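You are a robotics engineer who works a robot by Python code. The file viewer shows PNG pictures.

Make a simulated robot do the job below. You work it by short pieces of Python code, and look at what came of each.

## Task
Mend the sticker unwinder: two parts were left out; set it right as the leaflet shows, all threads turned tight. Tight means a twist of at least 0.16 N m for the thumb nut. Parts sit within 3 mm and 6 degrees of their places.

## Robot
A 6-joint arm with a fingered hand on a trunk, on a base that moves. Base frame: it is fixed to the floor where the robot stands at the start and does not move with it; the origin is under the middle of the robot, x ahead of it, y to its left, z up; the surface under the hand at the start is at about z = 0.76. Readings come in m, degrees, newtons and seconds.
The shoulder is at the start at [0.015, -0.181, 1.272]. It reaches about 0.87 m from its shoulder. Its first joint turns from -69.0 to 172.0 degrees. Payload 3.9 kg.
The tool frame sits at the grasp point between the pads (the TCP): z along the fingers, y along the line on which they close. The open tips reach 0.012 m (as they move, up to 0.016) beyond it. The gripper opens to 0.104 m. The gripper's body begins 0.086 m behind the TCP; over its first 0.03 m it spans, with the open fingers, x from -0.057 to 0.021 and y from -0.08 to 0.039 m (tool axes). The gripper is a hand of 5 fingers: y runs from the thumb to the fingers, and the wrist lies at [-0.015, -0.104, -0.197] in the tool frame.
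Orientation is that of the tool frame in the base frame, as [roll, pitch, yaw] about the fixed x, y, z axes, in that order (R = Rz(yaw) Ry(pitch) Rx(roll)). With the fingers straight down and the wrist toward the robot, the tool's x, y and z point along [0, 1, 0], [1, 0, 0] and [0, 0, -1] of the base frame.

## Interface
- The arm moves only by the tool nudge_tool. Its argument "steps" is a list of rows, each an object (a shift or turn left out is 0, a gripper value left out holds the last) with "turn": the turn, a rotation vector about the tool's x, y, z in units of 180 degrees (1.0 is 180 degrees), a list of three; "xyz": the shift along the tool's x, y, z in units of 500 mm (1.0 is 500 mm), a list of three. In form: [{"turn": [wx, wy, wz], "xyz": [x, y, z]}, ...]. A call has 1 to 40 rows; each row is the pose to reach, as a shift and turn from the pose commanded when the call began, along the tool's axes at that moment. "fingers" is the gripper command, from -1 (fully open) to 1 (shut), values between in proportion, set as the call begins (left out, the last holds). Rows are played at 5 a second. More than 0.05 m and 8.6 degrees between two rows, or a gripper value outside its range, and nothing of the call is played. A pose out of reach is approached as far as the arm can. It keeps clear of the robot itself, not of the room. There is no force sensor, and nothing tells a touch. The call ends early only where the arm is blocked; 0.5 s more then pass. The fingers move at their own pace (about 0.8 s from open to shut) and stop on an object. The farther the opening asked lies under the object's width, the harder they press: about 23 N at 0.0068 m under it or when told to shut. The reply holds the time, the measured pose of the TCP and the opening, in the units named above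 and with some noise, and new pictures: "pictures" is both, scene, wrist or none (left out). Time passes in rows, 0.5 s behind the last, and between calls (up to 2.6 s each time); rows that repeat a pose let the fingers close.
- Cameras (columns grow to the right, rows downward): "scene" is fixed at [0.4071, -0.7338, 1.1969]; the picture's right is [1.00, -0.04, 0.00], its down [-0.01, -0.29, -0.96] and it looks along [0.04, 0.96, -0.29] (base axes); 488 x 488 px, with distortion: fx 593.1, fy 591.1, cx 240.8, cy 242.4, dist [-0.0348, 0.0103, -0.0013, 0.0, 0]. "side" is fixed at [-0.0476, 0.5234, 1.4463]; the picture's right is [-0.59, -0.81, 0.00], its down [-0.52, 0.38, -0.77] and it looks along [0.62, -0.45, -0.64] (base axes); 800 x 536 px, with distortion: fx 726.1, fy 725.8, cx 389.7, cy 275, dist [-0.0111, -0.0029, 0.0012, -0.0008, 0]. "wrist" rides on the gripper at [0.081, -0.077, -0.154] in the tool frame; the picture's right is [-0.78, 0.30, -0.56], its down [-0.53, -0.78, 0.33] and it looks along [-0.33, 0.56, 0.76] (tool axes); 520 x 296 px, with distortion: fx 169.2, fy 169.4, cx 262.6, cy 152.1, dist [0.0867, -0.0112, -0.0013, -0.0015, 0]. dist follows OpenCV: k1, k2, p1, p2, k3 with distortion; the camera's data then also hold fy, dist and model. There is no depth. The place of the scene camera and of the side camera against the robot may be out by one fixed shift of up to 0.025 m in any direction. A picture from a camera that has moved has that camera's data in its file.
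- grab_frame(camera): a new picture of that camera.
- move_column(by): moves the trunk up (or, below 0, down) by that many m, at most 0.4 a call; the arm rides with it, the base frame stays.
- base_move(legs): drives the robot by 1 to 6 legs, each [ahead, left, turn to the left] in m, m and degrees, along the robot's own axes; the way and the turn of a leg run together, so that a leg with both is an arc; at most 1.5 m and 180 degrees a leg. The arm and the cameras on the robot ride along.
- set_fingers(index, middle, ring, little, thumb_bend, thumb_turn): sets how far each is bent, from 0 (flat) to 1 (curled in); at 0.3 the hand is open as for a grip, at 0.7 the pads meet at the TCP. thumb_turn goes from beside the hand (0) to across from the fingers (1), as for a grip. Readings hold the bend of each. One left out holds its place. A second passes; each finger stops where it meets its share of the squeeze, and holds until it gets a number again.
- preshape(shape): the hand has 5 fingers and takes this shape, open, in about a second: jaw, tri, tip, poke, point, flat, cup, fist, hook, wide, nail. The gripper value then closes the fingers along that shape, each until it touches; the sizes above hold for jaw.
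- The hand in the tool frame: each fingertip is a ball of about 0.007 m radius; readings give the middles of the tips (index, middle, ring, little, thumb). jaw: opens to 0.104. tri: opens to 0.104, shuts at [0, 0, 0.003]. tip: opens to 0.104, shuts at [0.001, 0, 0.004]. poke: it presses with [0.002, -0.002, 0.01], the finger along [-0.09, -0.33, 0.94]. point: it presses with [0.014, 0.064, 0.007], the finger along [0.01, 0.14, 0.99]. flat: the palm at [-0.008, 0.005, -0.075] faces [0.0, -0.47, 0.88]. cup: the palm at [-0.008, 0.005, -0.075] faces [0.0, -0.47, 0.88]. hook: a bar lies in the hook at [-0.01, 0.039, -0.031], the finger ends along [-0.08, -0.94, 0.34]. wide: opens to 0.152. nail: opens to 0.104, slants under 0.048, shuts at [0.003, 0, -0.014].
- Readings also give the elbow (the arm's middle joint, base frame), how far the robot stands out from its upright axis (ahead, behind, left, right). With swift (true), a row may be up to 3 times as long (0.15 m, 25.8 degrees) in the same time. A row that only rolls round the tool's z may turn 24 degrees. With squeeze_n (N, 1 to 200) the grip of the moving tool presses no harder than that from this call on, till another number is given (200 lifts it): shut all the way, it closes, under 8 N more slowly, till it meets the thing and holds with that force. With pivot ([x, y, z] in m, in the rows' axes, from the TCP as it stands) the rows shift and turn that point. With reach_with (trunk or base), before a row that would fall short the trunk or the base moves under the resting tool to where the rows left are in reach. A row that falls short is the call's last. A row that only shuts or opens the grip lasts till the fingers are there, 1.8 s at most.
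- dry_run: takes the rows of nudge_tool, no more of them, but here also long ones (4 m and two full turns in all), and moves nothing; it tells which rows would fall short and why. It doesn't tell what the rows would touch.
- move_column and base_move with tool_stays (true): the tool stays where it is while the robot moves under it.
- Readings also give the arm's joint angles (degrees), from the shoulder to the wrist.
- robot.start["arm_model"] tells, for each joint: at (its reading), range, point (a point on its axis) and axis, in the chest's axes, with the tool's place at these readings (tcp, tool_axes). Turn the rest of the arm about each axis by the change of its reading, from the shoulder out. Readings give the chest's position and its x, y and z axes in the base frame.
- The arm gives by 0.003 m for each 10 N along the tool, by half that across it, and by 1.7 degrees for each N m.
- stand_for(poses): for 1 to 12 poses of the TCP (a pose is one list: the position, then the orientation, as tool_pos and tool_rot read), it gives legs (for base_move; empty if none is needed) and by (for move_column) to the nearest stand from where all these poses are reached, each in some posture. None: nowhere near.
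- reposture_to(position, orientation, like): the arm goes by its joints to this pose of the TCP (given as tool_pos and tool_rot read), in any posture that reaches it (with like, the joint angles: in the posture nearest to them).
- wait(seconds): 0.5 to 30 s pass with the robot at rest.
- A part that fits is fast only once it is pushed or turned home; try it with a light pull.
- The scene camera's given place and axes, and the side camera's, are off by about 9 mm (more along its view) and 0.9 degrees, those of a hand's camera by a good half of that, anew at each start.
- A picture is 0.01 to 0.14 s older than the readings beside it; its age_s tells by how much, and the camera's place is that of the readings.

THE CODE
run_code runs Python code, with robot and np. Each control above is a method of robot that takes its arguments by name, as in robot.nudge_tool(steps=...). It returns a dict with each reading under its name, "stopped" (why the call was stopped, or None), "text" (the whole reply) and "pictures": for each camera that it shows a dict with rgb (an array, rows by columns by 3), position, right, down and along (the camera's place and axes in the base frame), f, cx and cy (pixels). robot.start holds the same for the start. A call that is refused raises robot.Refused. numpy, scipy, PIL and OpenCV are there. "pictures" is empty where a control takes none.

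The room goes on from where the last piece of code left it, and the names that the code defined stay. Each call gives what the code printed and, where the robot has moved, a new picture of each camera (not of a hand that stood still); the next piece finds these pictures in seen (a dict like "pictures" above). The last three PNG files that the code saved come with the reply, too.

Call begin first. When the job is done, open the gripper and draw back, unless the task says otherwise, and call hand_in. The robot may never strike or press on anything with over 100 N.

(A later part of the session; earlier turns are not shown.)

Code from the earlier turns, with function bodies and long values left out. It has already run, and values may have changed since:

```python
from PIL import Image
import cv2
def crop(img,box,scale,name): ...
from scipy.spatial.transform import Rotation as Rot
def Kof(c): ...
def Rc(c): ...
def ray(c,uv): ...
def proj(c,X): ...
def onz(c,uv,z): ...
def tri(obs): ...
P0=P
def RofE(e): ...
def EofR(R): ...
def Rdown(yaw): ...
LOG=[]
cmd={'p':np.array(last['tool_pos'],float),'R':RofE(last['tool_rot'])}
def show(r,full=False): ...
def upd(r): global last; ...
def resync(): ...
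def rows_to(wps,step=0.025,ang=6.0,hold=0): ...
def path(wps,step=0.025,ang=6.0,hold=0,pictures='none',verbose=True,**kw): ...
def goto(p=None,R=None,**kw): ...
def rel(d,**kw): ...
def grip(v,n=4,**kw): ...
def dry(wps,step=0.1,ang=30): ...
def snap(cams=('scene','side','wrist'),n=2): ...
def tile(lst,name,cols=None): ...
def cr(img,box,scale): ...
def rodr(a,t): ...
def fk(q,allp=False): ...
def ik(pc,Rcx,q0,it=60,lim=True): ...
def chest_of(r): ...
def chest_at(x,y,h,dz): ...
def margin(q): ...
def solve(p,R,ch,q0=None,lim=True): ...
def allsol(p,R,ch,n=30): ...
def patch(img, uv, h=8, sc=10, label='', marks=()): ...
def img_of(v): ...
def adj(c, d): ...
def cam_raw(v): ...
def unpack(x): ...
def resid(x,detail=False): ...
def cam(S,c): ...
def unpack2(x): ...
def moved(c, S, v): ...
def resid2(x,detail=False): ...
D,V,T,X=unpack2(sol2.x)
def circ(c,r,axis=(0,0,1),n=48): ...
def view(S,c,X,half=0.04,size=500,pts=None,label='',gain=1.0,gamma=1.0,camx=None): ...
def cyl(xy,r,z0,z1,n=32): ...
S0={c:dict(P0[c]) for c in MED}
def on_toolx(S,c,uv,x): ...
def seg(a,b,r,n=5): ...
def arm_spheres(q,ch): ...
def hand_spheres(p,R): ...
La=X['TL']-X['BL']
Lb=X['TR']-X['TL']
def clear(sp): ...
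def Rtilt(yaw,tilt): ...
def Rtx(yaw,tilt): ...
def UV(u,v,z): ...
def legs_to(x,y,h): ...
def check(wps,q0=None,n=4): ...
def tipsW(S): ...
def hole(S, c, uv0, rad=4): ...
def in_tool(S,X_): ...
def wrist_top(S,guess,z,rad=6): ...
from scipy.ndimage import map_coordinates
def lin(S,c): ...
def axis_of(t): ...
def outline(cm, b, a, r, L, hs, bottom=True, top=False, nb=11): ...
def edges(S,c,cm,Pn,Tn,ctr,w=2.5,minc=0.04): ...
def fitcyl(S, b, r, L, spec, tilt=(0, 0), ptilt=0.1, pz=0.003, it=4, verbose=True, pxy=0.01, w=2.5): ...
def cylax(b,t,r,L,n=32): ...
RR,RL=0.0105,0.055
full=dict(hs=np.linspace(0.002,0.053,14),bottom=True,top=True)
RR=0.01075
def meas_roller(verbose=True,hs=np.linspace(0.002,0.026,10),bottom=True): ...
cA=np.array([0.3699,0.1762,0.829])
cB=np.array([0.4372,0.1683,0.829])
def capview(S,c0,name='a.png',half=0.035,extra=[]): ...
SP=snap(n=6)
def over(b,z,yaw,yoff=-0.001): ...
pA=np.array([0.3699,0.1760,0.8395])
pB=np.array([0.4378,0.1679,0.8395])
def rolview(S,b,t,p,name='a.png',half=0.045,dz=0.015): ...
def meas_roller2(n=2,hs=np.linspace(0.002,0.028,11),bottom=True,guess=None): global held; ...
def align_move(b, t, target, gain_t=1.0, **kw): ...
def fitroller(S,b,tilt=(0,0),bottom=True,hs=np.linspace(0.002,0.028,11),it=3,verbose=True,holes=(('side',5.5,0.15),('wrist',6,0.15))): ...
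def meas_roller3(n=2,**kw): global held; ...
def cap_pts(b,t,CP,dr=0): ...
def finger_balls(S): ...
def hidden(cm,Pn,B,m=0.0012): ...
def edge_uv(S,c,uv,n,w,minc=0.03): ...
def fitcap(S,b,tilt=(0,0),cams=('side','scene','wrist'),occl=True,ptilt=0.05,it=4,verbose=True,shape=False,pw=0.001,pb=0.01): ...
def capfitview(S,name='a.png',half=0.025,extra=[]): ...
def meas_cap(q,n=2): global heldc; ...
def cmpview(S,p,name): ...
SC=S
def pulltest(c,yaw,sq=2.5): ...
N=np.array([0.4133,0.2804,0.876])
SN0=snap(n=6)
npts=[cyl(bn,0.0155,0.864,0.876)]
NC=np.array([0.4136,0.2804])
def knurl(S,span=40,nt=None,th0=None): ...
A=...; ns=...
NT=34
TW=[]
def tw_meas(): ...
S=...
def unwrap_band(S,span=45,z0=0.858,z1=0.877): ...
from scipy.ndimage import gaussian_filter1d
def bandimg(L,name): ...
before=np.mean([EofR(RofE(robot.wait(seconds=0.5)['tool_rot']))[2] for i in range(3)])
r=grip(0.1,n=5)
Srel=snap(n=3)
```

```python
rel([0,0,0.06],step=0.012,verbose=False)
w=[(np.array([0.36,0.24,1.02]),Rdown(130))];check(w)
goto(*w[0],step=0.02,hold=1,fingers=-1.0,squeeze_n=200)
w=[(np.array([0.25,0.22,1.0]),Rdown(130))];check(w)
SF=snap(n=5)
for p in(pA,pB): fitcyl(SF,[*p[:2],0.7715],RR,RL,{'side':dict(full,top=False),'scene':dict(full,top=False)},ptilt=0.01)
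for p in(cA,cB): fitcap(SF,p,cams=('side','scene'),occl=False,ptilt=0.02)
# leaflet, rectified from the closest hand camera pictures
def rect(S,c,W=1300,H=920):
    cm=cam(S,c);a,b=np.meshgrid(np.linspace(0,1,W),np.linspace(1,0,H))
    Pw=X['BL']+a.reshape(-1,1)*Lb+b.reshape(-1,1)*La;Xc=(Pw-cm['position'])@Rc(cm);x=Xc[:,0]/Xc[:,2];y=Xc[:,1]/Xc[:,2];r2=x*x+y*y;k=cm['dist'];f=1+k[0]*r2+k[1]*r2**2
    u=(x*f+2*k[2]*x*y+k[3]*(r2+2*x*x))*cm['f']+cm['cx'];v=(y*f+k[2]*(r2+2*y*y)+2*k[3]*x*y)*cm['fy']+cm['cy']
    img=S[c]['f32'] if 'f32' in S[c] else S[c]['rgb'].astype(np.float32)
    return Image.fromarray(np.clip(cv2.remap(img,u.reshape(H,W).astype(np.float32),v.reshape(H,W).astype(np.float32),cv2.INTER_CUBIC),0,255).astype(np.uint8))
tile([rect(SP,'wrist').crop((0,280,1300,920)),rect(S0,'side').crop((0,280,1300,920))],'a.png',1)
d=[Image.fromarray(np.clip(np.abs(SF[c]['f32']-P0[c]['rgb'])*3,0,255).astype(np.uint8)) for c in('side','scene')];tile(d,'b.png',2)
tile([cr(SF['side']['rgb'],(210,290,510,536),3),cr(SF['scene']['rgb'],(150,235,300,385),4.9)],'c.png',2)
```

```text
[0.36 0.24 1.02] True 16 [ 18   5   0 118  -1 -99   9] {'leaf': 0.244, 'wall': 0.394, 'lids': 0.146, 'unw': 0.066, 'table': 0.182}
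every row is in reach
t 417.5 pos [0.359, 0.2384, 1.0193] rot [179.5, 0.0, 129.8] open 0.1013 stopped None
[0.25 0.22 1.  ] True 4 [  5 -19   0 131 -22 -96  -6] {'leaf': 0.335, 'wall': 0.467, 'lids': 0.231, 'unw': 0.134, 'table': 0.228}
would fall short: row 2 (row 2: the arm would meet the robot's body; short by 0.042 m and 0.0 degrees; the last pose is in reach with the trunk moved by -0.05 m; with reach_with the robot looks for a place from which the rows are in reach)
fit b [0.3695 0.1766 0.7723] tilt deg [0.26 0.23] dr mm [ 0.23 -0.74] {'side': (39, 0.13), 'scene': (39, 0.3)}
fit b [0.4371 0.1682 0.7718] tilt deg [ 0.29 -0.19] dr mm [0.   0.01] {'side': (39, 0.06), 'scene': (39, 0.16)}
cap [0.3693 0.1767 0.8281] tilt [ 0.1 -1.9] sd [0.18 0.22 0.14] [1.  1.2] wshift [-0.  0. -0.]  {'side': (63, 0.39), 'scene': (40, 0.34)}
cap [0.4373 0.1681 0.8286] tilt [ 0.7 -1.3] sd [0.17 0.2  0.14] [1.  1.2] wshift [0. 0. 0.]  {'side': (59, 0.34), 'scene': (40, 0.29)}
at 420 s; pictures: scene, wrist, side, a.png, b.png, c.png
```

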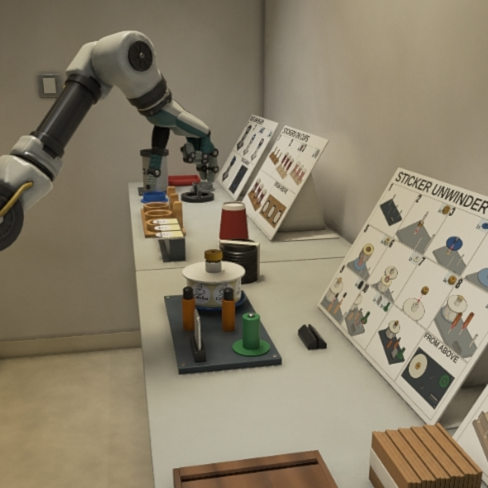

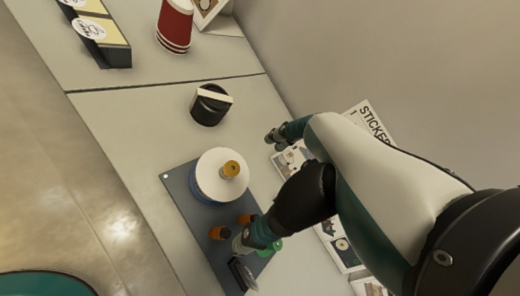

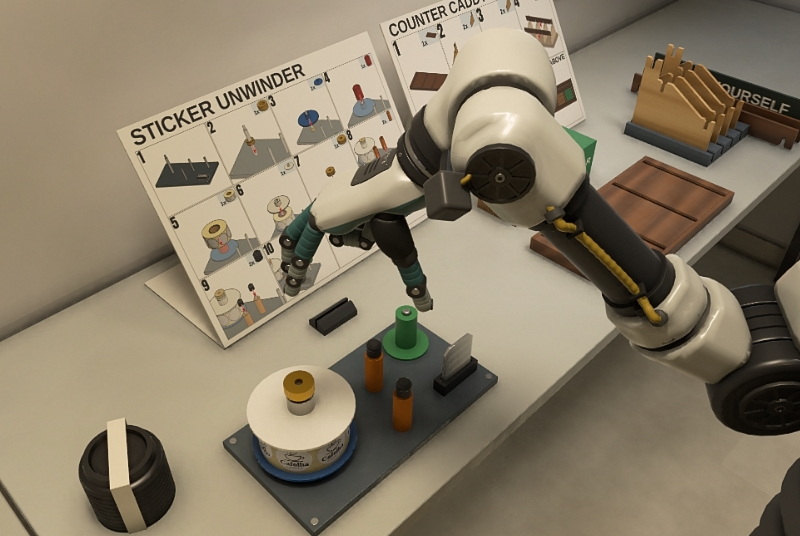

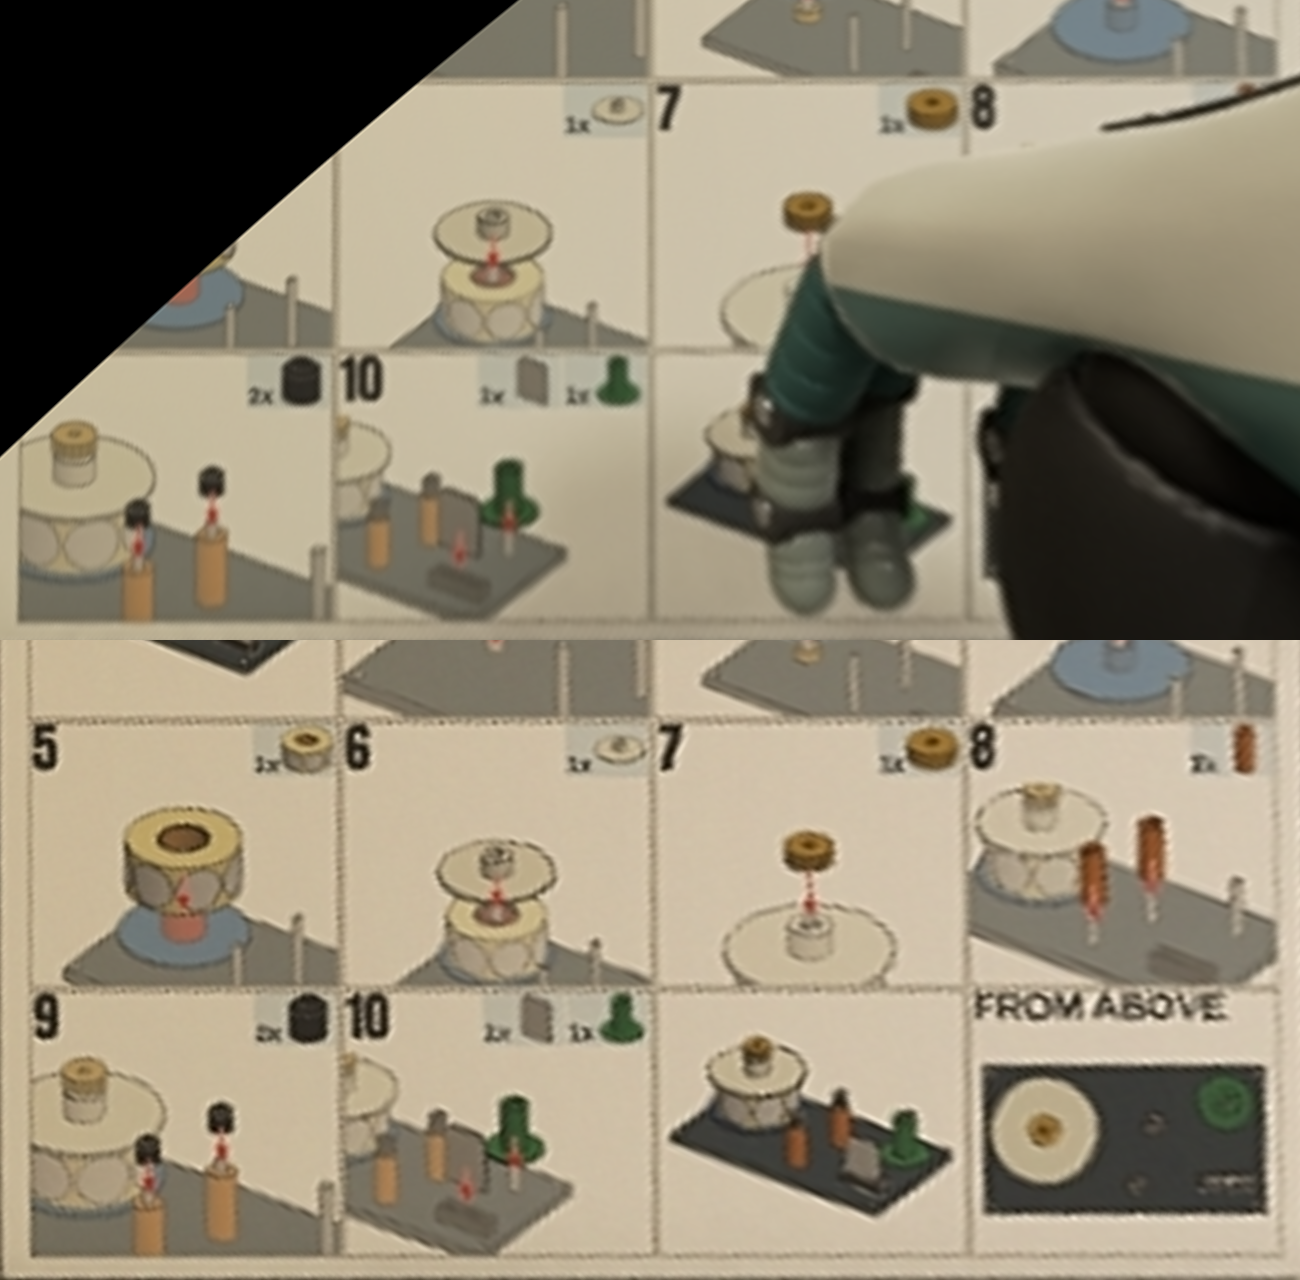

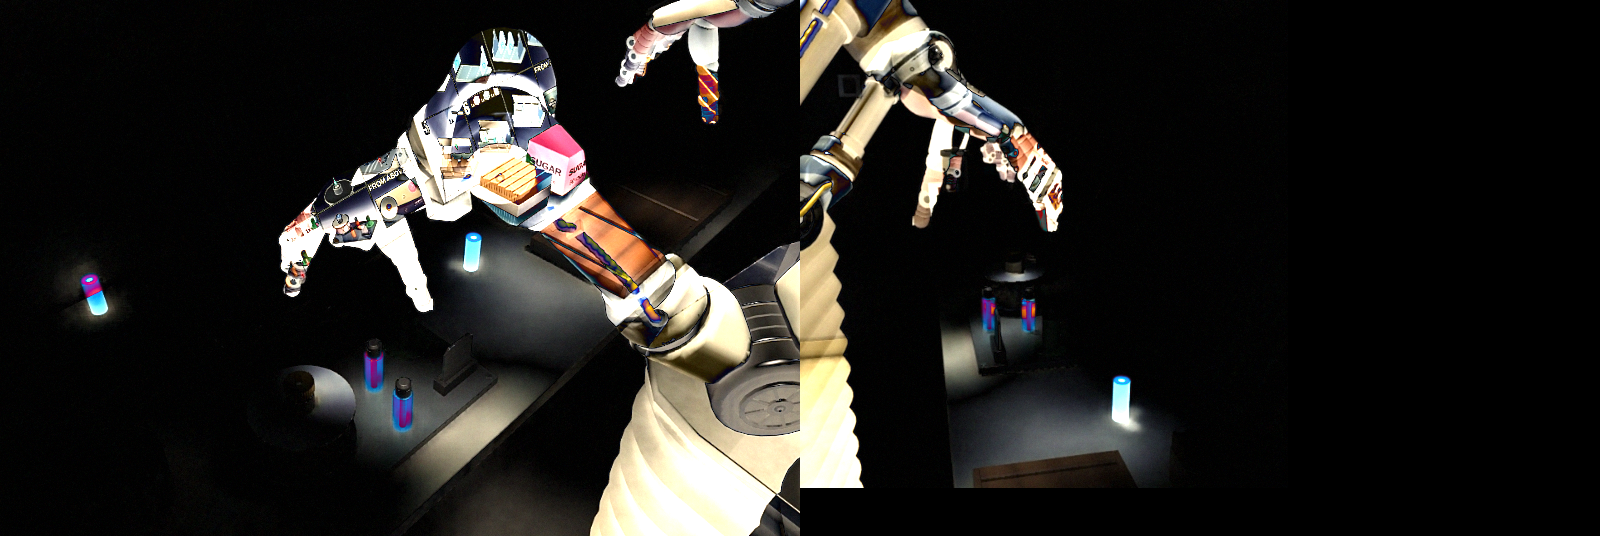

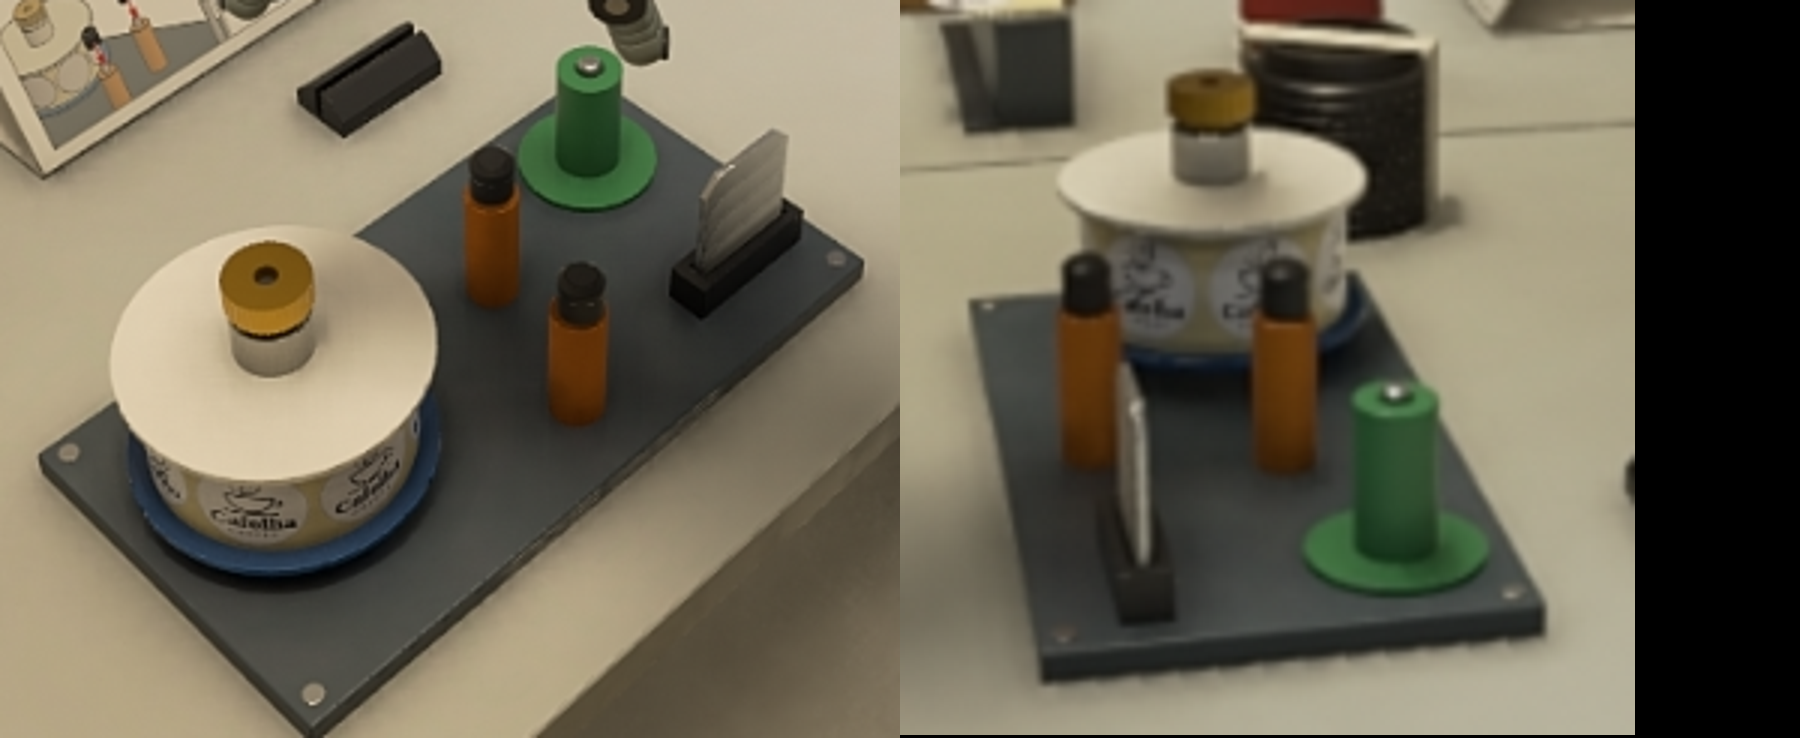

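Request:
hand_in()

```text
Handed in.
```

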